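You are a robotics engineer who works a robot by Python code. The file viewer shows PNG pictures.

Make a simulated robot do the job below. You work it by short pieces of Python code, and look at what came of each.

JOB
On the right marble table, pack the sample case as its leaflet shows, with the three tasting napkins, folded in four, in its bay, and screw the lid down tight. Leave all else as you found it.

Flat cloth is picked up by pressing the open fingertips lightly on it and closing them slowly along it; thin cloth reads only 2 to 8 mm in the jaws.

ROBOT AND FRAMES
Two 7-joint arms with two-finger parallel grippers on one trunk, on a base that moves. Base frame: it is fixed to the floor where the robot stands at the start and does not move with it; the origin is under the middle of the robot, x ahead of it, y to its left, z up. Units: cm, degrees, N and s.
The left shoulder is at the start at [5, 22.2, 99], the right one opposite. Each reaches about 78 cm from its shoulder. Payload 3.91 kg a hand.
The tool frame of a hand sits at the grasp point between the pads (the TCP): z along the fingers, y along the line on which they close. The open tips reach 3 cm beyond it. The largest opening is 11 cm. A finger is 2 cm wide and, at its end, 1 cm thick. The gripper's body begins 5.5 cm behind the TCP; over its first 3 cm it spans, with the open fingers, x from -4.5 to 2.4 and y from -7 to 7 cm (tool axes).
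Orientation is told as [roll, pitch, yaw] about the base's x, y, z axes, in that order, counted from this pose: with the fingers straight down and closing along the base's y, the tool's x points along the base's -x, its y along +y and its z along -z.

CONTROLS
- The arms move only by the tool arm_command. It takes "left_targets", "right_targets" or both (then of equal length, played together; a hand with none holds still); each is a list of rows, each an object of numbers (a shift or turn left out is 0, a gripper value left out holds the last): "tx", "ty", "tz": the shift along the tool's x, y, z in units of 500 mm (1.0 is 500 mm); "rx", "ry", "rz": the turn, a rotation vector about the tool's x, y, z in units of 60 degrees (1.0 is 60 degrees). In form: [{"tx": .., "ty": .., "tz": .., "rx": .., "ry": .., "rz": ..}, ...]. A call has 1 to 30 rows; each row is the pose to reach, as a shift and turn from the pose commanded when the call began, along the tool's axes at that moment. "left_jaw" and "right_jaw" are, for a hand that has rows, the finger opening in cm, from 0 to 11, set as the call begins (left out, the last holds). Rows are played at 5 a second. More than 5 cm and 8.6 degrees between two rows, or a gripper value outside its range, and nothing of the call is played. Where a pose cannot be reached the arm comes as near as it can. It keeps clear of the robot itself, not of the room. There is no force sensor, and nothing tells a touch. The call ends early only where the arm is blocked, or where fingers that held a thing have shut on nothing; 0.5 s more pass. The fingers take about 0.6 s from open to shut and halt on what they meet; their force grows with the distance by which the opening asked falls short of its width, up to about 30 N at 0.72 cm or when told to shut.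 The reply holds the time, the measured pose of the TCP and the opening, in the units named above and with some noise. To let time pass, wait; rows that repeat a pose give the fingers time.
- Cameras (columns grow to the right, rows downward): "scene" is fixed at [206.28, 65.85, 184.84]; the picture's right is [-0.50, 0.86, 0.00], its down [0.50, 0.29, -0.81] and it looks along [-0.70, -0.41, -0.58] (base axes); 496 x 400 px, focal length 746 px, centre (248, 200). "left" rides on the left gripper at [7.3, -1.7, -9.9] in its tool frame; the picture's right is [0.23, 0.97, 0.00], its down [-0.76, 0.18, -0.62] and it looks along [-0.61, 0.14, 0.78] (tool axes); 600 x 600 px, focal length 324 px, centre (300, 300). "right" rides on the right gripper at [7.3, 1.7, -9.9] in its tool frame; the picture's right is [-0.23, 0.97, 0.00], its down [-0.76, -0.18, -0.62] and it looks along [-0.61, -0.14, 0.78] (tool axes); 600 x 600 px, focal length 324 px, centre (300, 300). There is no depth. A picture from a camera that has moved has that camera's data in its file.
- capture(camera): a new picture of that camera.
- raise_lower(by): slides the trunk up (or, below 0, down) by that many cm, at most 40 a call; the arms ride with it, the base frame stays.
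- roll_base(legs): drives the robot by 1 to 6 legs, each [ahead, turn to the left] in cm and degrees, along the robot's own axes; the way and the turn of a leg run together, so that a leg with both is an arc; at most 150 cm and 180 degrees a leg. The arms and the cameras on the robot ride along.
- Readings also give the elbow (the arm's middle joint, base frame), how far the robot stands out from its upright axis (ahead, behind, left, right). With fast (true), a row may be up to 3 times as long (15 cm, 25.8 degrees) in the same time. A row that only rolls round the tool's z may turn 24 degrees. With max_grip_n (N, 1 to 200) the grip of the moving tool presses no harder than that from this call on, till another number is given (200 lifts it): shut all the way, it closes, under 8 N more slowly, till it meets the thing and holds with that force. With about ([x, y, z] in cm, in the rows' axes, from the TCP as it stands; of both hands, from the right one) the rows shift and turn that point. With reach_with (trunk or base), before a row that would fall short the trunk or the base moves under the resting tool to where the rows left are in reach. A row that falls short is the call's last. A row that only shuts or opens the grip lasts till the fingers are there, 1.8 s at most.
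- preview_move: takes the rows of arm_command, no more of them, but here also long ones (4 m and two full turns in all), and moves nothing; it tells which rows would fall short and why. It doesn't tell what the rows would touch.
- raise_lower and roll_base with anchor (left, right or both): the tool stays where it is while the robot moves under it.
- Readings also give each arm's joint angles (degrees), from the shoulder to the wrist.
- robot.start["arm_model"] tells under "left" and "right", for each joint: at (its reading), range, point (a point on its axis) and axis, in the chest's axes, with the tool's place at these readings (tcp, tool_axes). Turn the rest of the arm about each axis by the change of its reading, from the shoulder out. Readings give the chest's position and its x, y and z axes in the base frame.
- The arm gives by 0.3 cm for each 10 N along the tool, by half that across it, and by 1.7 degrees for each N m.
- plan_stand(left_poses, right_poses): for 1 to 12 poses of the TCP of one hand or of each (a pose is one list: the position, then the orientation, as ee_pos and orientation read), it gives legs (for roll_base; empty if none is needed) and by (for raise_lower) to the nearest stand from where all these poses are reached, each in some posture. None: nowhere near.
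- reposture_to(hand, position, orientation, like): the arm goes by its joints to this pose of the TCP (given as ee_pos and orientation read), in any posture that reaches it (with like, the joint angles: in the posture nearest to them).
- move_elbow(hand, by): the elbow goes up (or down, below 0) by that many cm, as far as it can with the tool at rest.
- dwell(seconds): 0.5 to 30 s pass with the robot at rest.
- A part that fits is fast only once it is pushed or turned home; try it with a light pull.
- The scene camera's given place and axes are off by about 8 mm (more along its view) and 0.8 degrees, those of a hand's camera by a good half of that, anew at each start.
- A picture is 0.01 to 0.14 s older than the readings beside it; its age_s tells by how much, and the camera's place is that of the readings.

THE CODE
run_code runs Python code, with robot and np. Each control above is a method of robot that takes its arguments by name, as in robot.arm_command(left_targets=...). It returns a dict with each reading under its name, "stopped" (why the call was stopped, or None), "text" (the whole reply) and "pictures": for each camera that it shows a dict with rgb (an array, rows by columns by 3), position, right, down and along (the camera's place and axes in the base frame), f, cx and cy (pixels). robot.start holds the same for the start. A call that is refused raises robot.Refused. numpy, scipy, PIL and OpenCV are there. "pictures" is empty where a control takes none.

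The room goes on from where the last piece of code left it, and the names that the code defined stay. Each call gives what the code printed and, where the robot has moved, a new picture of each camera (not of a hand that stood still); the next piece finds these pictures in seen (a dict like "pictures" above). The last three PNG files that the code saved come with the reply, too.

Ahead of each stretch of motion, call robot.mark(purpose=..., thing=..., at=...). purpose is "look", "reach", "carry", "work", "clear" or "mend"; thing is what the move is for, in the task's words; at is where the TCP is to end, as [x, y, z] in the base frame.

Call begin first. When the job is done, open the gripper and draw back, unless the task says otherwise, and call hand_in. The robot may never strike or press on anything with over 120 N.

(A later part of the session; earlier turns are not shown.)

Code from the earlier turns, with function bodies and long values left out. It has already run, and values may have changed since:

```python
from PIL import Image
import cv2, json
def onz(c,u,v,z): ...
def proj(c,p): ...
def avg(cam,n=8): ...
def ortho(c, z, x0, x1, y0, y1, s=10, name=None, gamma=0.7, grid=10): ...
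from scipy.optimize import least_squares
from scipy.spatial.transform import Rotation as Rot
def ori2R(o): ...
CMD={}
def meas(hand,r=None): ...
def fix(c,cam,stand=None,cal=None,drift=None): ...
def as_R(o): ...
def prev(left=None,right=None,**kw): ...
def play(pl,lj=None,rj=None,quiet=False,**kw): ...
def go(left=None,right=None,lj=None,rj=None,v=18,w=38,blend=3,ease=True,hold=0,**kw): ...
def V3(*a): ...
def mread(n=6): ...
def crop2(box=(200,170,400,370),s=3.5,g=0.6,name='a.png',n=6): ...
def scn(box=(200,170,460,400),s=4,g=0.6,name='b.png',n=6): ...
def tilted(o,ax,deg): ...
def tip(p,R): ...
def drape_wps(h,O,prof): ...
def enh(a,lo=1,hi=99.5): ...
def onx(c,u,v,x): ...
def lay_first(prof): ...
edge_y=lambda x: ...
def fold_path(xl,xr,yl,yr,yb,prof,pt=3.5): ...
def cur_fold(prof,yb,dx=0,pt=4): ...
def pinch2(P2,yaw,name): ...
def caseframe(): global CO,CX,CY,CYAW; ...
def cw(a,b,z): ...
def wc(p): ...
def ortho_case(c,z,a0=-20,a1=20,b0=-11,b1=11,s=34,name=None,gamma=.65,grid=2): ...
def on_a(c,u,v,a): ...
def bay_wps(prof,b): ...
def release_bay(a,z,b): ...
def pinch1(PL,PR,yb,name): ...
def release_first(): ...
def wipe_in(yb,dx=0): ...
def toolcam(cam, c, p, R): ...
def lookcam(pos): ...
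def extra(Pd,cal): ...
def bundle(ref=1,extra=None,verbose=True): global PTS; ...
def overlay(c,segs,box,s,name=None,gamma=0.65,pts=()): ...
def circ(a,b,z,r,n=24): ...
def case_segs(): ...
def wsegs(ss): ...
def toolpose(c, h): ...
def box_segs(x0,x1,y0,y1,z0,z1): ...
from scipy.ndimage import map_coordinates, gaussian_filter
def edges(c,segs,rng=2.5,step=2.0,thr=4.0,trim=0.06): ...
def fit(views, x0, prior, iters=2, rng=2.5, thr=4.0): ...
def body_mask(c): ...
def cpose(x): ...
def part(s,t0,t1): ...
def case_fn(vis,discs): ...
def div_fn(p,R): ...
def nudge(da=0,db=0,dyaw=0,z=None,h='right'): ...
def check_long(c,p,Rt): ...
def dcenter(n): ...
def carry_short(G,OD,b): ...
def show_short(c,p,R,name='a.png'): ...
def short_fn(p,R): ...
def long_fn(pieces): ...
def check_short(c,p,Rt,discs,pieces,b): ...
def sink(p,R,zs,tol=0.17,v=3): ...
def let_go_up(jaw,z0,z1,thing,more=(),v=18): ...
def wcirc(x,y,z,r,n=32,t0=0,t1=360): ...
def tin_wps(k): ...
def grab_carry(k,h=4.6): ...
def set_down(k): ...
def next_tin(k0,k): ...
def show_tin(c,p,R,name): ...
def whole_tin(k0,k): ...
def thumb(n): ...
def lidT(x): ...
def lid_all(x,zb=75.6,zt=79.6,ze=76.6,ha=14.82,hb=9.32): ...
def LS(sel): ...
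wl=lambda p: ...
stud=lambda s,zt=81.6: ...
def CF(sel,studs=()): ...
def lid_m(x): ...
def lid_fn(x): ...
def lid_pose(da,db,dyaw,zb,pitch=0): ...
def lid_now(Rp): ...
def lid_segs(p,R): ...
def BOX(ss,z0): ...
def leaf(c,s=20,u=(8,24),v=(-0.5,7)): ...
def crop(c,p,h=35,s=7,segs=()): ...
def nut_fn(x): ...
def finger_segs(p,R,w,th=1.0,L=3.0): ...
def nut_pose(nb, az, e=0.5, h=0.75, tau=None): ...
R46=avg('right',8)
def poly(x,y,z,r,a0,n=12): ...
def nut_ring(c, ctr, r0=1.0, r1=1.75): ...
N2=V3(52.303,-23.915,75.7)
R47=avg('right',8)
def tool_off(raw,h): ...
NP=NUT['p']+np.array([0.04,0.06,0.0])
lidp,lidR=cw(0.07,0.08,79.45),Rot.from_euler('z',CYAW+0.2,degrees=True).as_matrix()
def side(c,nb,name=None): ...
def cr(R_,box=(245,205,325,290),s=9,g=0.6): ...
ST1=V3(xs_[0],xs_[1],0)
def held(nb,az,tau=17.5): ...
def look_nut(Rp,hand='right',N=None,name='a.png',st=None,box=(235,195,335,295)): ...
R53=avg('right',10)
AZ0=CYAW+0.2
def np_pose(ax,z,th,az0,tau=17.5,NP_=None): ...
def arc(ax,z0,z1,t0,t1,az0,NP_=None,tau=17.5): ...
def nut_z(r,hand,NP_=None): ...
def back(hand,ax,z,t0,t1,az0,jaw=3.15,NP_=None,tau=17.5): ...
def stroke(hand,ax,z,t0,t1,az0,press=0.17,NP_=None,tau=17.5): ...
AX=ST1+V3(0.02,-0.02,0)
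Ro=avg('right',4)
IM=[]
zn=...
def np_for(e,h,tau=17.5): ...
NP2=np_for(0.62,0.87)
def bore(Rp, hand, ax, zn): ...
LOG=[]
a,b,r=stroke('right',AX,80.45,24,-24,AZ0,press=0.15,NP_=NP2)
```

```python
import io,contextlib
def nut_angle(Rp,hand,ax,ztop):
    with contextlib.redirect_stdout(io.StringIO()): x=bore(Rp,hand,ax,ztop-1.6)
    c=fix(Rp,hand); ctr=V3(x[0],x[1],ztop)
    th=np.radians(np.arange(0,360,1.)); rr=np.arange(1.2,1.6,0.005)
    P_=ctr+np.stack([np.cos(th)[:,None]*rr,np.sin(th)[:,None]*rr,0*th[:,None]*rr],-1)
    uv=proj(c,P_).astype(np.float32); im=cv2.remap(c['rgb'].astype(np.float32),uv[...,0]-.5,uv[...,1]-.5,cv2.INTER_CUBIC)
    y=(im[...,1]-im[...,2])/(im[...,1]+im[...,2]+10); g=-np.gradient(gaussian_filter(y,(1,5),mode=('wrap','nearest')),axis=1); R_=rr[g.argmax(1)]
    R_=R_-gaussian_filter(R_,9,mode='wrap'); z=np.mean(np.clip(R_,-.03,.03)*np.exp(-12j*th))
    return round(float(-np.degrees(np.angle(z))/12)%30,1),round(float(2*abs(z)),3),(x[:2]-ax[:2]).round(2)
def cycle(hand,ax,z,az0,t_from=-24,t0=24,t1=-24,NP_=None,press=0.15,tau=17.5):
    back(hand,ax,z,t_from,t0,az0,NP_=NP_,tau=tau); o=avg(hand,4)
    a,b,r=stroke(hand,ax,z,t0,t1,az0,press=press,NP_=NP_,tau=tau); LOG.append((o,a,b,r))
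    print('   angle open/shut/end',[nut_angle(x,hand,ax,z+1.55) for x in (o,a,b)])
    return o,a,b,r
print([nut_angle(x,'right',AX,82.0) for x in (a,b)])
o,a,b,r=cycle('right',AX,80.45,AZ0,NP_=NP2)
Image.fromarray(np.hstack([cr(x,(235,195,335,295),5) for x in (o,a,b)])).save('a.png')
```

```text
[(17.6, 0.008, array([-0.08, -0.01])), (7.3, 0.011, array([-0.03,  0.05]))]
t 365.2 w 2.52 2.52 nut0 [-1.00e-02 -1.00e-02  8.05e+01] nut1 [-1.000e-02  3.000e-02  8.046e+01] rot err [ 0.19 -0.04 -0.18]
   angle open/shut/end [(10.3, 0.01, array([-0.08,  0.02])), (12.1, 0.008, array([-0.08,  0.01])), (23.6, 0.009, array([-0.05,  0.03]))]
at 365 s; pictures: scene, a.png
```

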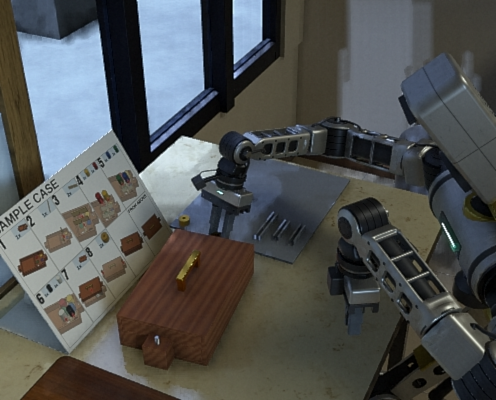

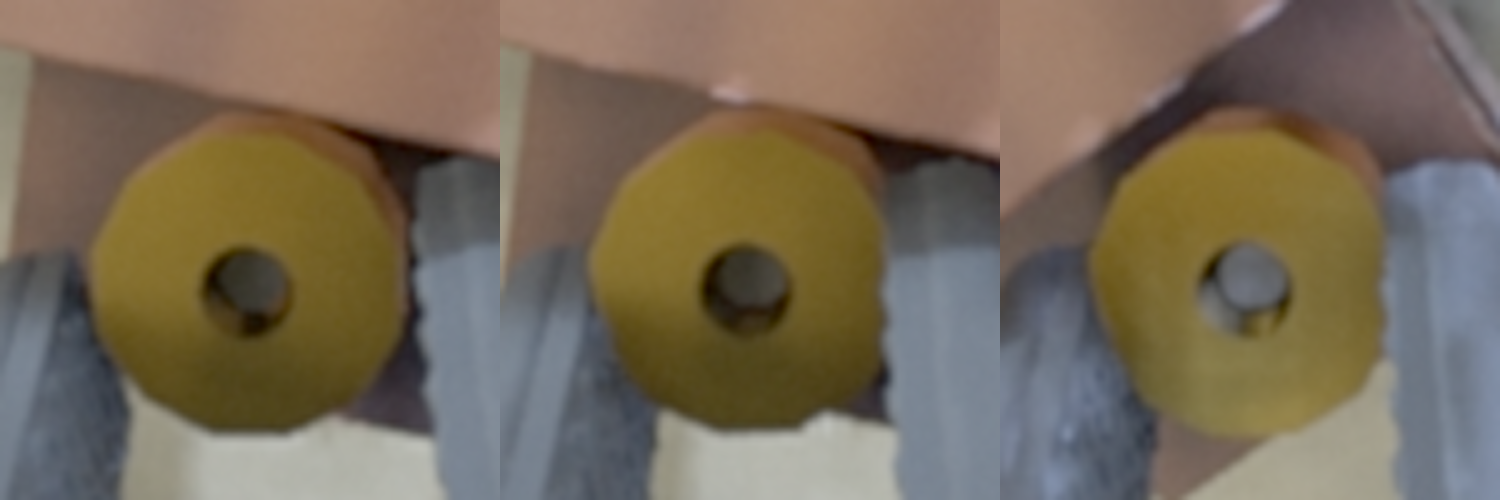

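```python
def nut_r(Rp,hand,ax,ztop,rng=None):
    with contextlib.redirect_stdout(io.StringIO()): x=bore(Rp,hand,ax,ztop-1.6)
    c=fix(Rp,hand); ctr=V3(x[0],x[1],ztop)
    th=np.radians(np.arange(0,360,1.)); rr=np.arange(1.15,1.65,0.005)
    P_=ctr+np.stack([np.cos(th)[:,None]*rr,np.sin(th)[:,None]*rr,0*th[:,None]*rr],-1)
    uv=proj(c,P_).astype(np.float32); im=cv2.remap(c['rgb'].astype(np.float32),uv[...,0]-.5,uv[...,1]-.5,cv2.INTER_CUBIC)
    y=(im[...,1]-im[...,2]); g=-np.gradient(gaussian_filter(y,(1,5),mode=('wrap','nearest')),axis=1); R_=rr[g.argmax(1)]
    return np.median((R_[:180]+R_[180:])/2).round(4),x[2].round(3)
print('Ro',nut_r(Ro,'right',AX,82.0),'now',nut_r(o,'right',AX,82.0),'R53',nut_r(R53,'right',AX,82.0),'b',nut_r(b,'right',AX,82.0),'ref on mat',nut_r(R46,'right',N2,77.3),nut_r(R47,'right',N2,77.3))
ims=[ortho(fix(x,'right'),82.0,AX[0]-2,AX[0]+2,AX[1]-2,AX[1]+2,150,None,0.6,1) for x in (Ro,o,R53,b)]
Image.fromarray(np.vstack([np.hstack(ims[:2]),np.hstack(ims[2:])])).save('a.png')
scn((195,205,245,255),16)
```

```text
Ro (np.float64(1.4), np.float64(0.445)) now (np.float64(1.3887), np.float64(0.443)) R53 (np.float64(1.3975), np.float64(0.448)) b (np.float64(1.385), np.float64(0.451)) ref on mat (np.float64(1.375), np.float64(0.431)) (np.float64(1.385), np.float64(0.436))
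at 365 s; pictures: a.png, b.png
```

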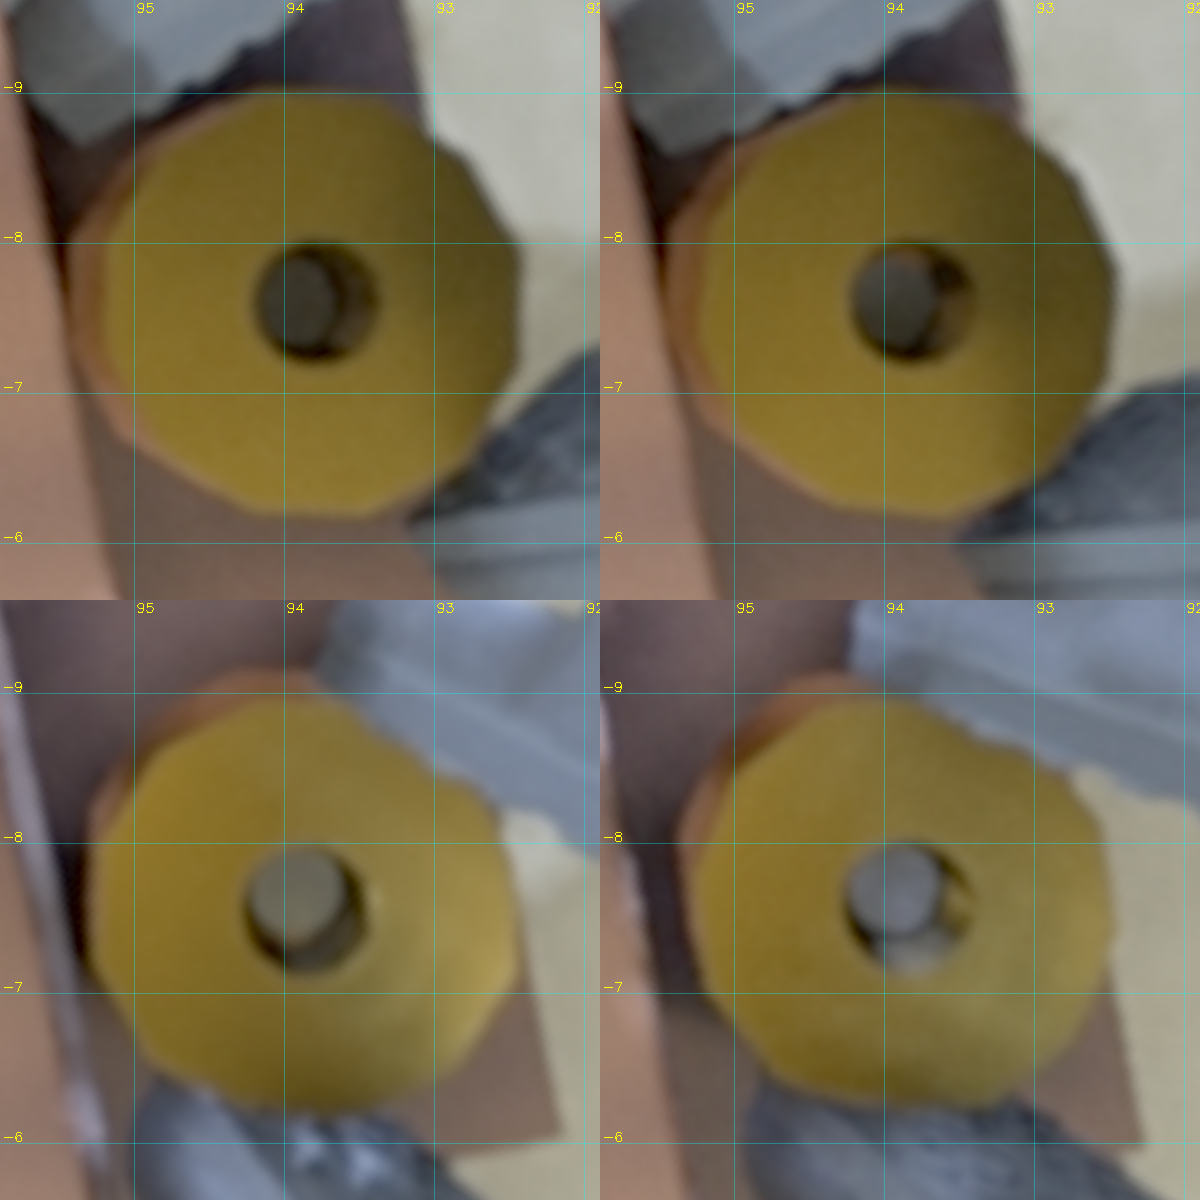

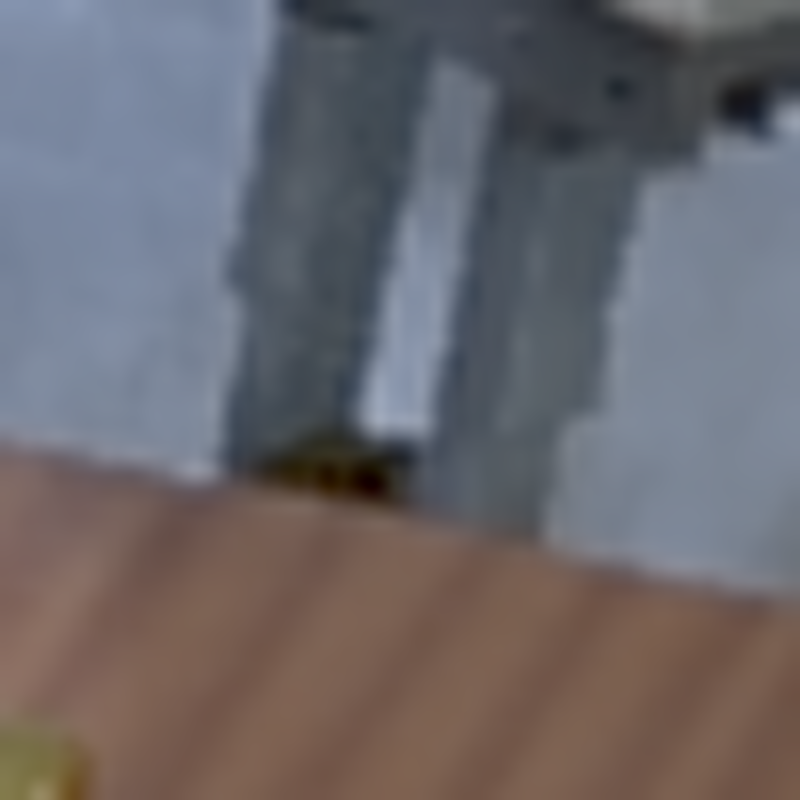

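```python
NP3=np_for(0.56,0.85); AX=ST1+V3(0.0,-0.01,0)
def run(hand,ax,z,az0,n,t_from,NP_,amp=27,tau=17.5,zmin=80.33):
    IM=[]
    for i in range(n):
        o,a,b,r=cycle(hand,ax,z,az0,t_from,amp,-amp,NP_,press=0.05,tau=tau); t_from=-amp
        IM.append(np.vstack([cr(x,(235,195,335,295) if hand=='right' else (265,195,365,295),2.6) for x in (o,a,b)]))
        ez=np.degrees(Rot.from_matrix(meas(hand,r)[1]@CMD[hand][1].T).as_rotvec())[2]
        print('   radius',nut_r(o,hand,ax,82.0),nut_r(b,hand,ax,82.0))
        z=max(zmin,z-0.02)
        if ez>0.22 or r[hand+'_grip_width']<2.3: break
    Image.fromarray(np.hstack(IM)).save('a.png'); return z
zn=run('right',AX,80.53,AZ0,6,-24,NP3)
```

```text
t 370.2 w 2.55 2.52 nut0 [-2.000e-02 -1.000e-02  8.059e+01] nut1 [-3.000e-02  5.000e-02  8.055e+01] rot err [ 0.18 -0.05 -0.18]
   angle open/shut/end [(24.1, 0.013, array([-0.01, -0.  ])), (1.3, 0.011, array([-0.04,  0.04])), (4.2, 0.012, array([-0.01,  0.03]))]
   radius (np.float64(1.3875), np.float64(0.444)) (np.float64(1.39), np.float64(0.442))
t 375.1 w 2.65 2.65 nut0 [-1.000e-02  2.000e-02  8.052e+01] nut1 [-2.000e-02  4.000e-02  8.048e+01] rot err [ 0.18 -0.05 -0.18]
   angle open/shut/end [(4.8, 0.015, array([-0.03,  0.02])), (5.1, 0.01, array([-0.03,  0.03])), (11.0, 0.011, array([-0.01,  0.04]))]
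   radius (np.float64(1.385), np.float64(0.443)) (np.float64(1.3925), np.float64(0.442))
t 380.1 w 2.69 2.69 nut0 [-3.000e-02  1.000e-02  8.053e+01] nut1 [-4.000e-02  5.000e-02  8.049e+01] rot err [ 0.28 -0.08 -0.15]
   angle open/shut/end [(12.0, 0.013, array([-0.04,  0.02])), (8.6, 0.005, array([-0.04,  0.03])), (15.3, 0.009, array([-0.01,  0.05]))]
   radius (np.float64(1.385), np.float64(0.442)) (np.float64(1.39), np.float64(0.442))
t 385.1 w 2.69 2.69 nut0 [-5.000e-02 -2.000e-02  8.047e+01] nut1 [-6.000e-02  7.000e-02  8.043e+01] rot err [ 0.16 -0.15 -0.08]
   angle open/shut/end [(16.2, 0.01, array([-0.05,  0.03])), (13.5, 0.006, array([-0.06,  0.04])), (19.2, 0.002, array([-0.02,  0.04]))]
   radius (np.float64(1.3862), np.float64(0.445)) (np.float64(1.3875), np.float64(0.443))
t 390.1 w 2.52 2.52 nut0 [-1.200e-01 -8.000e-02  8.046e+01] nut1 [-0.14  0.09 80.43] rot err [0.21 0.05 0.22]
   angle open/shut/end [(22.9, 0.007, array([-0.06,  0.03])), (15.0, 0.006, array([-0.05,  0.03])), (26.5, 0.007, array([-0.02,  0.06]))]
   radius (np.float64(1.3825), np.float64(0.442)) (np.float64(1.38), np.float64(0.44))
at 390 s; pictures: scene, a.png
```

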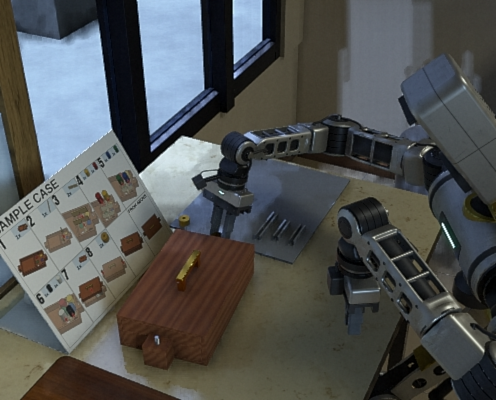

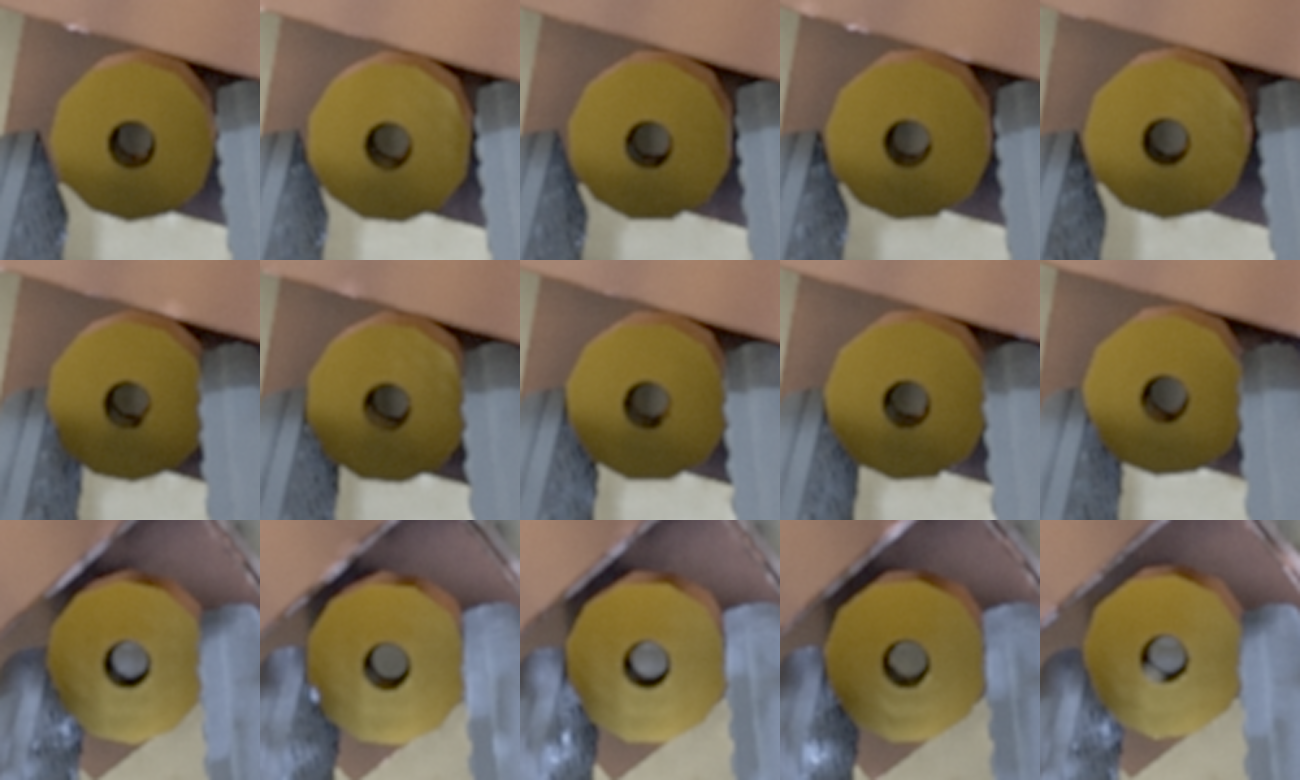

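```python
zn=run('right',AX,zn,AZ0,4,-27,NP3)
```

```text
t 395.3 w 2.52 2.52 nut0 [-7.000e-02 -3.000e-02  8.045e+01] nut1 [-8.000e-02  7.000e-02  8.041e+01] rot err [-0.   -0.   -0.14]
   angle open/shut/end [(26.0, 0.012, array([-0.05,  0.04])), (30.0, 0.009, array([-0.05,  0.03])), (3.7, 0.016, array([-0.01,  0.04]))]
   radius (np.float64(1.38), np.float64(0.442)) (np.float64(1.38), np.float64(0.442))
t 400.3 w 2.65 2.65 nut0 [-4.000e-02 -3.000e-02  8.041e+01] nut1 [-4.000e-02  4.000e-02  8.036e+01] rot err [ 0.37 -0.1  -0.12]
   angle open/shut/end [(5.7, 0.013, array([-0.05,  0.03])), (4.2, 0.013, array([-0.04,  0.02])), (10.3, 0.015, array([0.01, 0.02]))]
   radius (np.float64(1.3825), np.float64(0.442)) (np.float64(1.385), np.float64(0.439))
t 405.1 w 2.69 2.69 nut0 [-6.00e-02 -4.00e-02  8.04e+01] nut1 [-7.000e-02  5.000e-02  8.036e+01] rot err [ 0.09 -0.03 -0.21]
   angle open/shut/end [(11.8, 0.009, array([-0.03, -0.  ])), (8.9, 0.007, array([-0.04,  0.01])), (16.2, 0.009, array([-0.01,  0.04]))]
   radius (np.float64(1.3762), np.float64(0.442)) (np.float64(1.385), np.float64(0.442))
t 410.1 w 2.69 2.69 nut0 [-3.000e-02 -2.000e-02  8.039e+01] nut1 [-5.000e-02  4.000e-02  8.036e+01] rot err [ 0.12  0.07 -0.11]
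   angle open/shut/end [(16.9, 0.012, array([-0.06,  0.02])), (19.4, 0.005, array([-0.04,  0.01])), (23.0, 0.004, array([-0.  ,  0.02]))]
   radius (np.float64(1.375), np.float64(0.441)) (np.float64(1.38), np.float64(0.437))
at 410 s; pictures: scene, a.png
```

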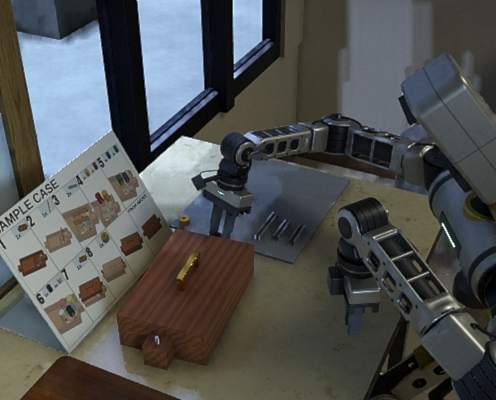

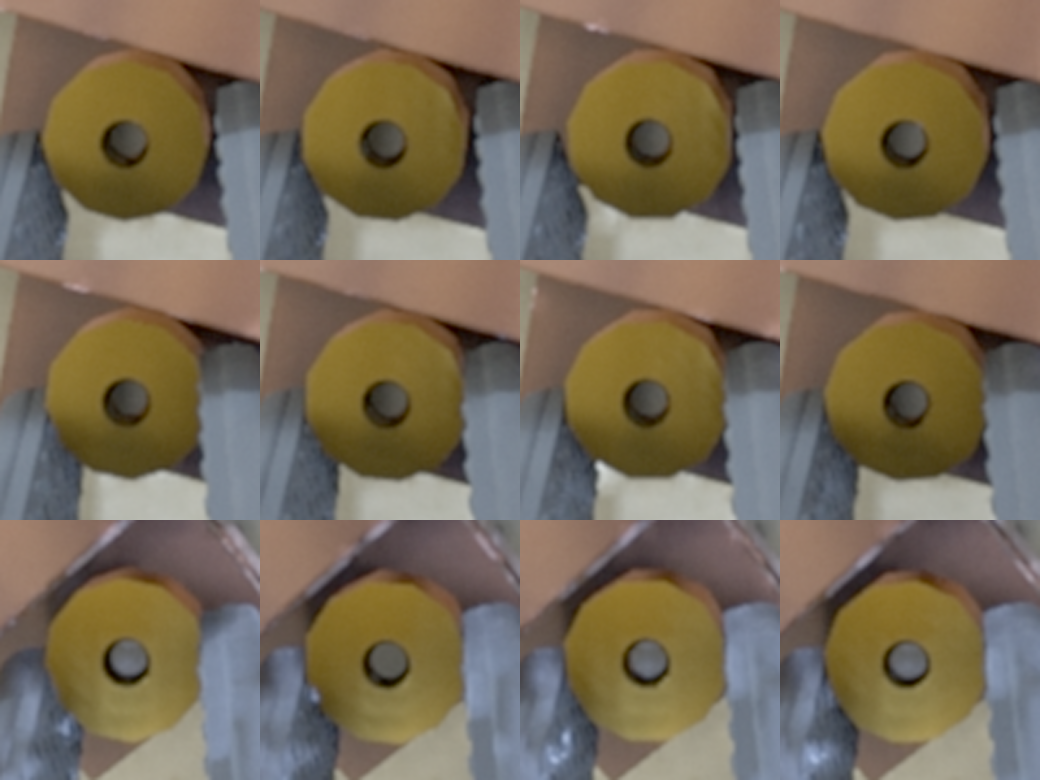

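```python
zn=run('right',AX,80.38,AZ0,6,-27,NP3,zmin=80.36)
```

```text
t 415.3 w 2.52 2.52 nut0 [-1.10e-01 -7.00e-02  8.04e+01] nut1 [-1.500e-01  7.000e-02  8.037e+01] rot err [ 0.21  0.04 -0.08]
   angle open/shut/end [(24.8, 0.009, array([-0.03,  0.01])), (16.8, 0.006, array([-0.04,  0.02])), (25.2, 0.007, array([-0.02,  0.03]))]
   radius (np.float64(1.3725), np.float64(0.442)) (np.float64(1.3725), np.float64(0.438))
t 420.1 w 2.58 2.52 nut0 [-9.000e-02 -3.000e-02  8.041e+01] nut1 [-0.12  0.09 80.36] rot err [ 0.25 -0.17  0.15]
   angle open/shut/end [(26.5, 0.011, array([-0.04,  0.01])), (24.1, 0.004, array([-0.06,  0.03])), (5.0, 0.018, array([-0.03,  0.05]))]
   radius (np.float64(1.37), np.float64(0.441)) (np.float64(1.37), np.float64(0.439))
t 424.8 w 2.65 2.52 nut0 [-8.000e-02 -3.000e-02  8.036e+01] nut1 [-0.23  0.11 80.34] rot err [ 0.15  0.17 -0.11]
   angle open/shut/end [(5.3, 0.015, array([-0.05,  0.02])), (4.3, 0.014, array([-0.05,  0.02])), (24.0, 0.002, array([-0.  ,  0.03]))]
   radius (np.float64(1.37), np.float64(0.441)) (np.float64(1.3725), np.float64(0.438))
t 429.8 w 2.65 2.52 nut0 [-4.00e-02 -2.00e-02  8.04e+01] nut1 [-0.17  0.09 80.35] rot err [ 0.15  0.17 -0.01]
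   angle open/shut/end [(21.6, 0.01, array([-0.03,  0.02])), (14.4, 0.004, array([-0.02,  0.02])), (4.7, 0.016, array([0.  , 0.01]))]
   radius (np.float64(1.3675), np.float64(0.441)) (np.float64(1.3687), np.float64(0.439))
t 434.6 w 2.65 2.65 nut0 [-5.000e-02 -3.000e-02  8.039e+01] nut1 [-6.000e-02  5.000e-02  8.036e+01] rot err [ 0.25 -0.17  0.15]
   angle open/shut/end [(3.5, 0.009, array([-0.02,  0.01])), (4.4, 0.013, array([-0.02,  0.01])), (10.1, 0.017, array([0.  , 0.01]))]
   radius (np.float64(1.3675), np.float64(0.441)) (np.float64(1.37), np.float64(0.436))
t 439.6 w 2.69 2.69 nut0 [-9.000e-02 -5.000e-02  8.037e+01] nut1 [-1.100e-01  6.000e-02  8.034e+01] rot err [ 0.15  0.17 -0.11]
   angle open/shut/end [(10.0, 0.012, array([-0.03,  0.02])), (7.1, 0.01, array([-0.03,  0.02])), (13.6, 0.015, array([-0.,  0.]))]
   radius (np.float64(1.3712), np.float64(0.44)) (np.float64(1.37), np.float64(0.437))
at 440 s; pictures: scene, a.png
```

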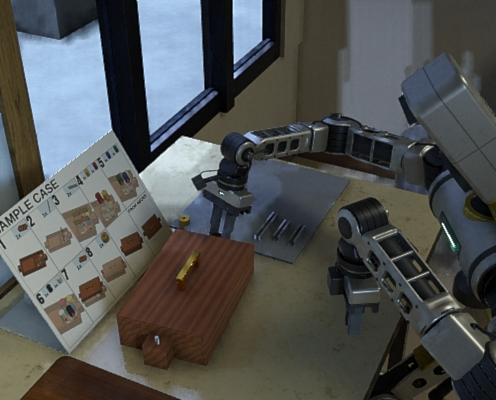

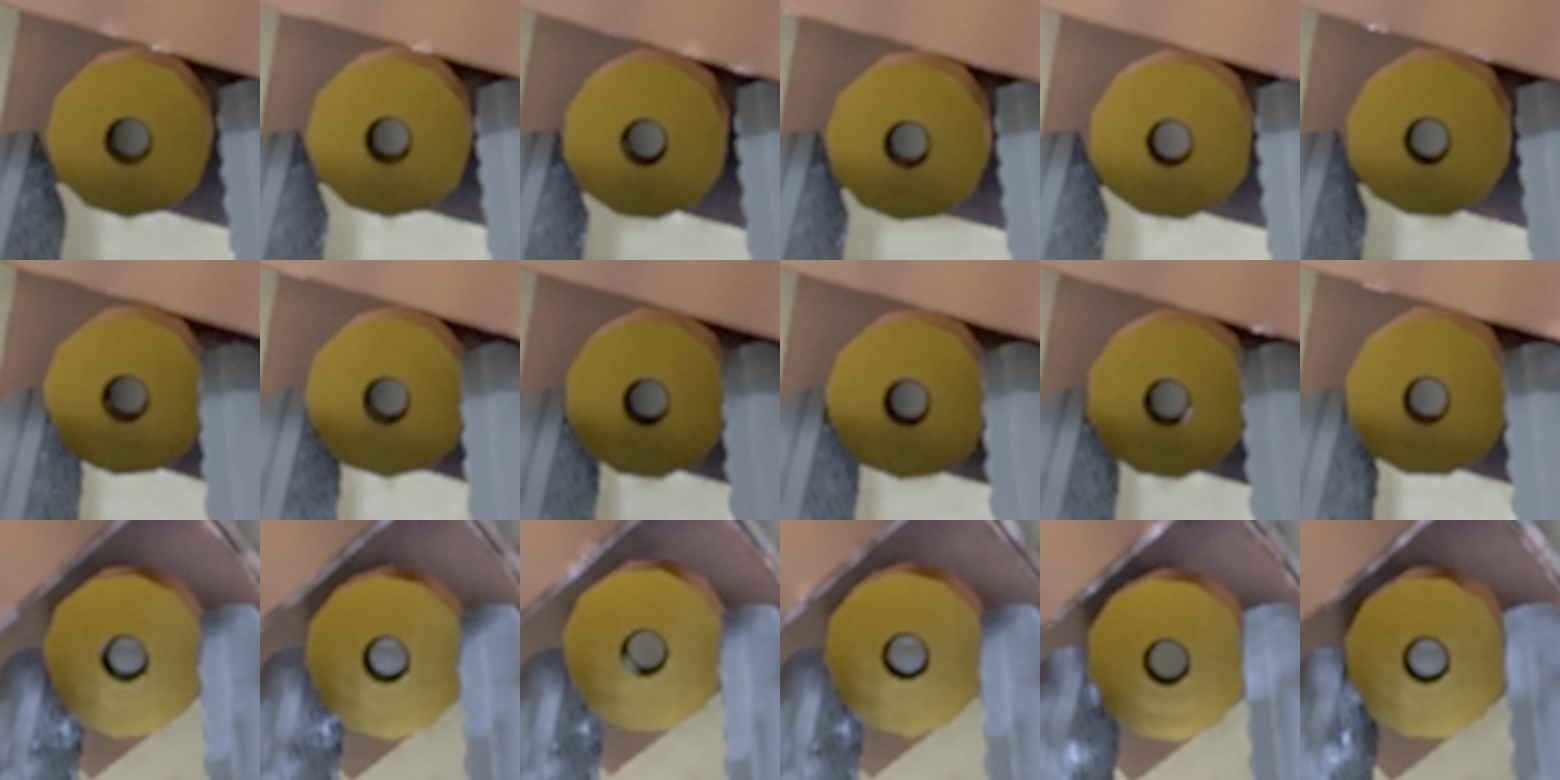

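```python
from scipy.special import erf
def bore_fit(Rp,hand,ax,zt=82.0,s=60):
    c=fix(Rp,hand)
    with contextlib.redirect_stdout(io.StringIO()): x=bore(Rp,hand,ax,zt-1.6)
    g=np.arange(-0.75,0.751,1/s*1.5); X,Y=np.meshgrid(g,g); P_=np.stack([X+x[0],Y+x[1],0*X+zt],-1)
    uv=proj(c,P_).astype(np.float32); im=cv2.remap(c['rgb'].astype(np.float32),uv[...,0]-.5,uv[...,1]-.5,cv2.INTER_CUBIC)
    u=(V3(x[0],x[1],zt)-c['position']); t=u[:2]/-u[2]   # shift per cm of depth is -t
    D=lambda cx,cy,r,b:0.5-0.5*erf((np.hypot(X-cx,Y-cy)-r)/b)
    def f(q):
        B=D(q[0],q[1],q[2],0.06); S_=D(q[3],q[4],0.325,0.06)*B
        A_=np.stack([(1-B),(1-B)*X,(1-B)*Y,B-S_,S_],-1).reshape(-1,5); y=im.reshape(-1,3)
        return (A_@np.linalg.lstsq(A_,y,rcond=None)[0]-y).ravel()
    q=least_squares(f,[0,0,0.43,-0.4*t[0],-0.4*t[1]],loss='soft_l1',f_scale=4).x
    dv=q[3:5]-q[:2]; return round(float(-(dv@t)/(t@t)),3)
def nut_rp(Rp,hand,ax,ztop=82.0):
    with contextlib.redirect_stdout(io.StringIO()): x=bore(Rp,hand,ax,ztop-1.6)
    c=fix(Rp,hand); ctr=V3(x[0],x[1],ztop)
    th=np.radians(np.arange(0,360,1.)); rr=np.arange(1.15,1.65,0.001)
    P_=ctr+np.stack([np.cos(th)[:,None]*rr,np.sin(th)[:,None]*rr,0*th[:,None]*rr],-1)
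    uv=proj(c,P_).astype(np.float32); im=np.stack([map_coordinates(c['rgb'][...,k],[uv[...,1]-.5,uv[...,0]-.5],order=3) for k in (1,2)],-1)
    g=-np.gradient(gaussian_filter(im[...,0]-im[...,1],(1,25),mode=('wrap','nearest')),axis=1); R_=rr[g.argmax(1)]
    d_=np.sort((R_[:180]+R_[180:])/2); return round(float(d_[30:150].mean()),4)
print('start',bore_fit(Ro,'right',AX),nut_rp(Ro,'right',AX),bore_fit(R53,'right',AX))
for i,L_ in enumerate(LOG[1:]): print(i,bore_fit(L_[0],'right',AX),bore_fit(L_[2],'right',AX),nut_rp(L_[0],'right',AX))
```

```text
start 0.939 1.3975 0.65
0 0.955 0.618 1.3859
1 0.666 0.437 1.3852
2 0.732 0.53 1.3808
3 1.076 0.415 1.3821
4 0.731 0.412 1.384
5 0.645 0.328 1.3804
6 0.665 0.368 1.3763
7 0.686 0.375 1.3776
8 0.627 0.3 1.3701
9 0.597 0.297 1.372
10 0.48 0.284 1.3689
11 0.473 0.264 1.3704
12 0.455 0.239 1.3652
13 0.411 0.224 1.368
14 0.386 0.25 1.3618
15 0.344 0.201 1.3647
at 440 s; pictures: none, as the robot has not moved
```

```python
zn=run('right',AX,80.35,AZ0,5,-27,NP3,zmin=80.33)
for L_ in LOG[17:]: print(bore_fit(L_[0],'right',AX),bore_fit(L_[2],'right',AX),nut_rp(L_[0],'right',AX))
```

```text
t 444.6 w 2.69 2.69 nut0 [-1.200e-01 -6.000e-02  8.036e+01] nut1 [-0.15  0.09 80.33] rot err [ 0.12  0.07 -0.01]
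   angle open/shut/end [(19.1, 0.009, array([-0.03,  0.02])), (26.8, 0.001, array([-0.03,  0.03])), (21.0, 0.006, array([-0.01,  0.02]))]
   radius (np.float64(1.3675), np.float64(0.441)) (np.float64(1.37), np.float64(0.434))
t 449.7 w 2.58 2.52 nut0 [-1.000e-01 -4.000e-02  8.033e+01] nut1 [-1.500e-01  7.000e-02  8.029e+01] rot err [ 0.18 -0.05  0.02]
   angle open/shut/end [(24.4, 0.012, array([-0.02,  0.05])), (29.7, 0.007, array([0.03, 0.1 ])), (26.4, 0.008, array([-0.01,  0.01]))]
   radius (np.float64(1.3675), np.float64(0.439)) (np.float64(1.3625), np.float64(0.436))
t 454.8 w 2.58 2.52 nut0 [-1.000e-01 -4.000e-02  8.032e+01] nut1 [-1.100e-01  7.000e-02  8.028e+01] rot err [ 0.16 -0.15 -0.08]
   angle open/shut/end [(24.9, 0.008, array([0.04, 0.07])), (28.8, 0.008, array([-0.02,  0.1 ])), (5.2, 0.016, array([-0.01,  0.01]))]
   radius (np.float64(1.3625), np.float64(0.369)) (np.float64(1.3575), np.float64(0.435))
t 459.8 w 2.65 2.52 nut0 [-1.200e-01 -5.000e-02  8.032e+01] nut1 [-0.25  0.11 80.29] rot err [0.15 0.17 0.19]
   angle open/shut/end [(3.9, 0.013, array([0.01, 0.12])), (6.4, 0.008, array([0.02, 0.12])), (26.3, 0.004, array([-0.02,  0.03]))]
   radius (np.float64(1.3625), np.float64(0.375)) (np.float64(1.3575), np.float64(0.434))
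t 464.7 w 2.65 2.52 nut0 [-1.200e-01 -3.000e-02  8.031e+01] nut1 [-0.28  0.14 80.27] rot err [ 0.17  0.26 -0.11]
   angle open/shut/end [(27.5, 0.002, array([0.02, 0.1 ])), (28.3, 0.004, array([0.02, 0.11])), (3.9, 0.012, array([-0.03,  0.03]))]
   radius (np.float64(1.3625), np.float64(0.37)) (np.float64(1.355), np.float64(0.433))
0.32 0.177 1.3634
0.281 0.173 1.3633
0.258 0.154 1.3588
0.242 0.152 1.3586
0.224 0.163 1.3547
at 465 s; pictures: scene, a.png
```

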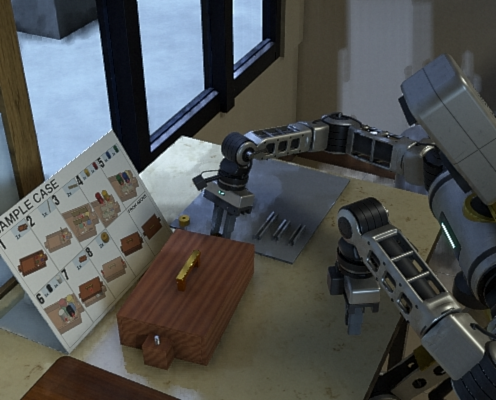

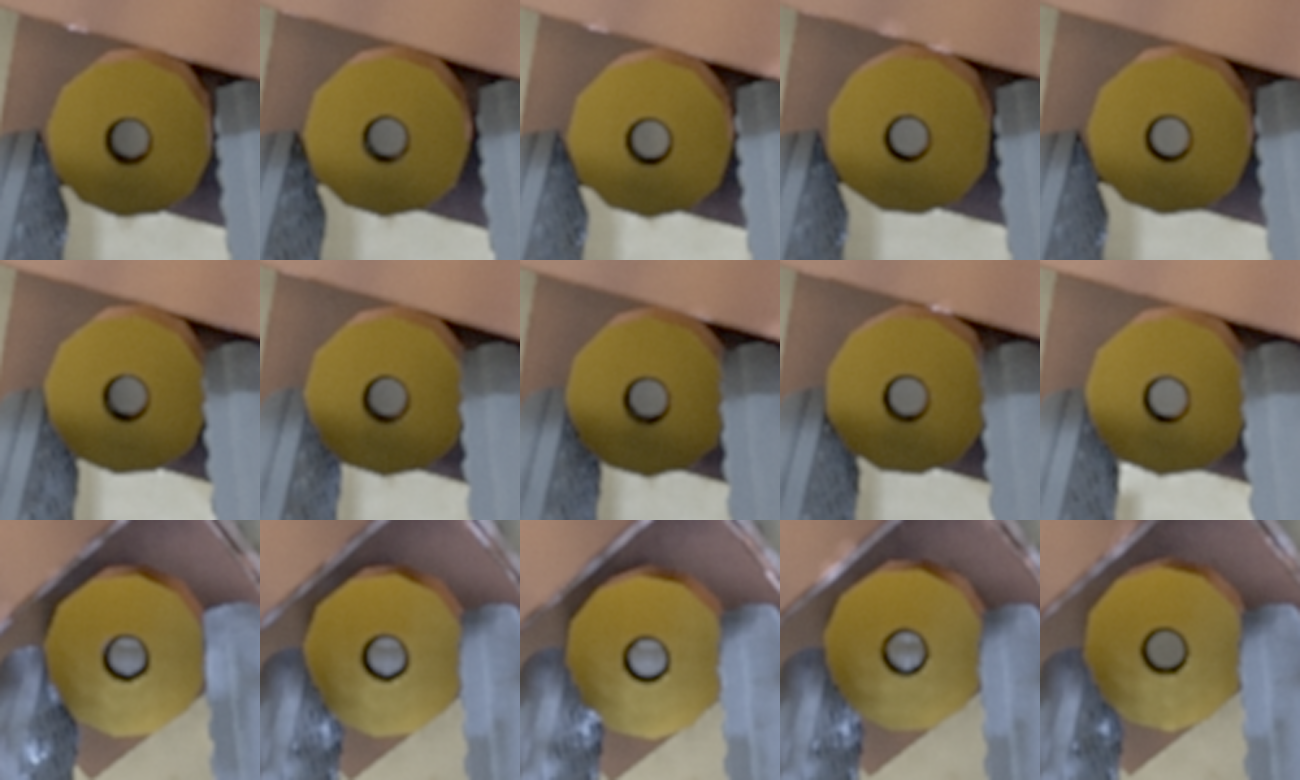

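```python
def run(hand,ax,z,az0,n,t_from,NP_,amp=27,tau=17.5,zmin=80.33,lim=0.3):
    IM=[]
    for i in range(n):
        o,a,b,r=cycle(hand,ax,z,az0,t_from,amp,-amp,NP_,press=0.05,tau=tau); t_from=-amp
        IM.append(np.vstack([cr(x,(235,195,335,295) if hand=='right' else (265,195,365,295),2.6) for x in (o,a,b)]))
        ez=np.degrees(Rot.from_matrix(meas(hand,r)[1]@CMD[hand][1].T).as_rotvec())[2]
        print('   depth',bore_fit(o,hand,ax),bore_fit(b,hand,ax),'radius',nut_rp(o,hand,ax))
        z=max(zmin,z-0.018)
        if ez>lim or r[hand+'_grip_width']<2.3: break
    Image.fromarray(np.hstack(IM)).save('a.png'); return z
NP4=np_for(0.66,0.85)
zn=run('right',AX,80.25,AZ0,3,-27,NP4,amp=24,zmin=80.2)
```

```text
t 469.4 w 2.52 2.52 nut0 [-0.24 -0.11 80.25] nut1 [-0.29  0.12 80.2 ] rot err [0.25 0.25 0.22]
   angle open/shut/end [(1.5, 0.014, array([0.01, 0.13])), (7.4, 0.003, array([0.02, 0.1 ])), (23.0, 0.007, array([-0.02,  0.02]))]
   depth 0.221 0.163 radius 1.3523
t 474.0 w 2.52 2.65 nut0 [-1.700e-01 -4.000e-02  8.027e+01] nut1 [-0.52  0.1  80.23] rot err [0.37 0.33 0.45]
   angle open/shut/end [(26.6, 0.01, array([-0.02,  0.12])), (29.1, 0.007, array([0.03, 0.1 ])), (1.4, 0.007, array([0.1 , 0.03]))]
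   depth 0.207 0.128 radius 1.3533
at 474 s; pictures: scene, right, a.png
```

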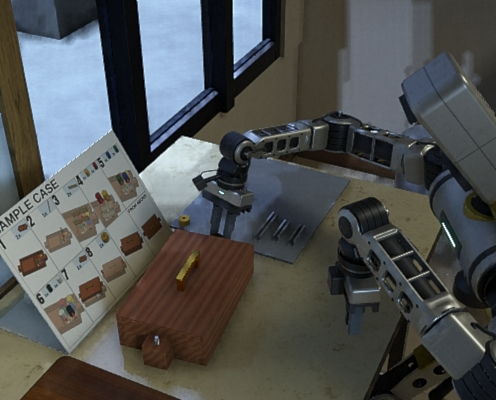

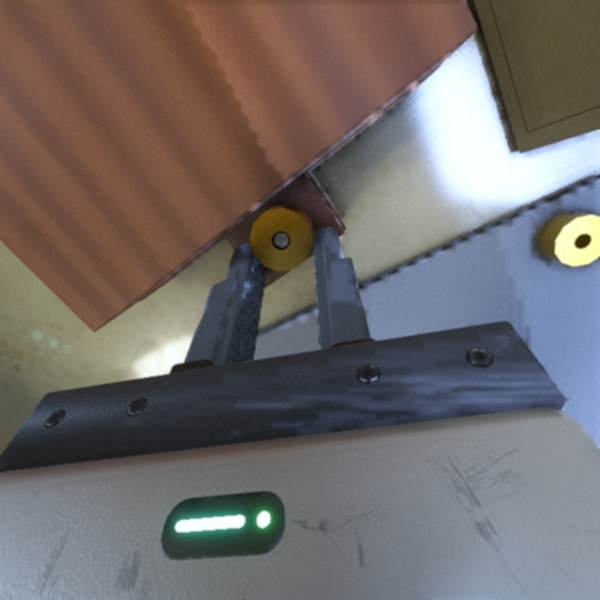

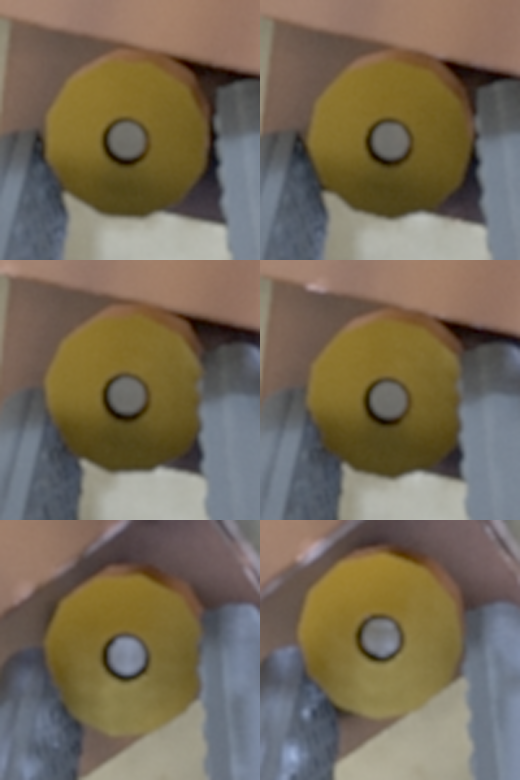

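```python
def hand_nut(Rp,NP_):
    p,R=toolpose(Rp,'right'); return (p+R@(NP_-[0.045,0.06,0])-[AX[0],AX[1],0]).round(2)
def in_tool(Rp,hand='right',ax=None,zt=81.85):
    c=fix(Rp,hand); ax=AX if ax is None else ax
    g=c['rgb']; m=((g[...,1]-g[...,2])>0.45*g[...,1])&(g[...,0]<1.45*g[...,1])
    u=proj(c,V3(ax[0],ax[1],zt)); Y,X=np.mgrid[:600,:600]; m&=np.hypot(X-u[0],Y-u[1])<45
    ys,xs=np.nonzero(m); w=onz(c,xs.mean()+.5,ys.mean()+.5,zt); p,R=toolpose(Rp,hand); F=p+3*R[:,2]+R[:,0]; ud=R[:2,0]/np.linalg.norm(R[:2,0])
    return round(float((F-w)[:2]@ud),2),(w[:2]-ax[:2]).round(2)
for i in range(12,len(LOG)):
    o,a,b,r=LOG[i]; N_=NP4 if i>=len(LOG)-2 else NP3
    print(i,'open',hand_nut(o,N_),in_tool(o),'shut',hand_nut(a,N_),in_tool(a),'end',hand_nut(b,N_),in_tool(b))
o,a,b,r=LOG[-1]
ims=[]
for x,w_ in ((o,3.2),(a,2.52),(b,2.65)):
    ims.append(overlay(fix(x,'right'),finger_segs(*toolpose(x,'right'),w_),(215,180,360,300),4,gamma=0.6))
Image.fromarray(np.hstack(ims)).save('a.png')
```

```text
12 open [-1.300e-01 -2.000e-02  8.042e+01] (0.45, array([0.  , 0.05])) shut [-1.300e-01 -3.000e-02  8.042e+01] (0.44, array([-0.01,  0.09])) end [-0.14  0.09 80.37] (0.41, array([0.05, 0.06]))
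13 open [-9.000e-02 -6.000e-02  8.037e+01] (0.47, array([-0.01,  0.05])) shut [-1.100e-01 -3.000e-02  8.037e+01] (0.46, array([-0.01,  0.07])) end [-0.25  0.1  80.35] (0.29, array([0.06, 0.03]))
14 open [-4.000e-02  0.000e+00  8.041e+01] (0.52, array([0.02, 0.06])) shut [-6.000e-02 -2.000e-02  8.041e+01] (0.48, array([0.02, 0.07])) end [-1.700e-01  7.000e-02  8.035e+01] (0.36, array([0.07, 0.02]))
15 open [-9.000e-02  2.000e-02  8.039e+01] (0.5, array([0.02, 0.04])) shut [-7.000e-02 -3.000e-02  8.039e+01] (0.47, array([0.02, 0.07])) end [-7.000e-02  3.000e-02  8.038e+01] (0.47, array([0.06, 0.01]))
16 open [-1.200e-01 -3.000e-02  8.038e+01] (0.45, array([0.01, 0.05])) shut [-1.200e-01 -4.000e-02  8.037e+01] (0.43, array([0.01, 0.08])) end [-1.200e-01  4.000e-02  8.035e+01] (0.43, array([0.05, 0.  ]))
17 open [-1.100e-01 -1.000e-02  8.039e+01] (0.46, array([0.02, 0.05])) shut [-1.400e-01 -6.000e-02  8.038e+01] (0.39, array([0.02, 0.08])) end [-1.600e-01  7.000e-02  8.033e+01] (0.39, array([0.05, 0.01]))
18 open [-1.200e-01 -3.000e-02  8.031e+01] (0.42, array([0.02, 0.09])) shut [-1.300e-01 -4.000e-02  8.035e+01] (0.41, array([0.01, 0.09])) end [-1.70e-01  6.00e-02  8.03e+01] (0.37, array([0.06, 0.01]))
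19 open [-1.100e-01 -1.000e-02  8.033e+01] (0.46, array([0.02, 0.04])) shut [-1.200e-01 -4.000e-02  8.032e+01] (0.42, array([0.02, 0.08])) end [-1.30e-01  6.00e-02  8.03e+01] (0.4, array([0.06, 0.  ]))
20 open [-1.600e-01 -1.000e-02  8.035e+01] (0.41, array([0.02, 0.08])) shut [-1.500e-01 -3.000e-02  8.033e+01] (0.39, array([0.02, 0.1 ])) end [-0.27  0.12 80.3 ] (0.27, array([0.05, 0.02]))
21 open [-1.700e-01 -2.000e-02  8.031e+01] (0.4, array([0.02, 0.06])) shut [-1.400e-01 -4.000e-02  8.032e+01] (0.4, array([0.02, 0.08])) end [-0.3   0.14 80.26] (0.25, array([0.04, 0.03]))
22 open [-1.800e-01 -6.000e-02  8.026e+01] (0.45, array([0.02, 0.08])) shut [-0.29 -0.12 80.25] (0.34, array([0.02, 0.09])) end [-0.3   0.12 80.21] (0.34, array([0.05, 0.04]))
23 open [-2.000e-01 -2.000e-02  8.026e+01] (0.48, array([0.  , 0.07])) shut [-2.000e-01 -4.000e-02  8.028e+01] (0.43, array([0.01, 0.12])) end [-5.400e-01  8.000e-02  8.022e+01] (0.02, array([ 0.13, -0.08]))
at 474 s; pictures: a.png
```

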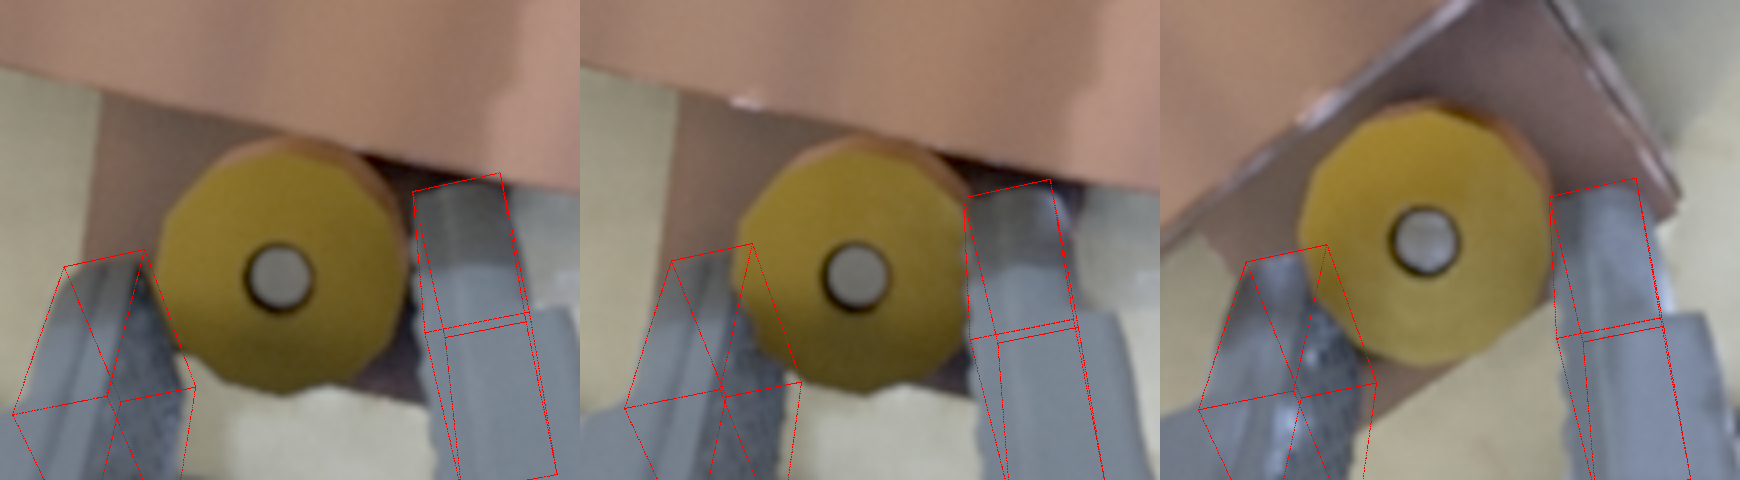

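```python
r=play({'right':[CMD['right']]+arc(AX,80.25,80.27,-24,17,AZ0,NP4)},rj=3.2)
Ro2=avg('right',8); print(hand_nut(Ro2,NP4),in_tool(Ro2),nut_angle(Ro2,'right',AX,81.85),bore_fit(Ro2,'right',AX),nut_rp(Ro2,'right',AX))
c=fix(Ro2,'right')
overlay(c,finger_segs(*toolpose(Ro2,'right'),3.2)+lid_segs(lidp,lidR)+wcirc(AX[0],AX[1],81.85,1.38),(150,100,430,330),5,'a.png',gamma=0.6);
```

```text
t 476.0 right [92.68 -8.2  83.66] [0.0, 17.5, -151.6] w 3.16 err [-0.14 -0.02 -0.02] [ 0. -0. -0.] q [81.3, 46.7, -69.7, 72.4, -84.9, 92.3, -58.3] chest z 99.09
[-1.500e-01 -3.000e-02  8.027e+01] (0.45, array([ 0.13, -0.02])) (0.9, 0.012, array([0.06, 0.02])) 0.193 1.349
at 476 s; pictures: scene, right, a.png
```

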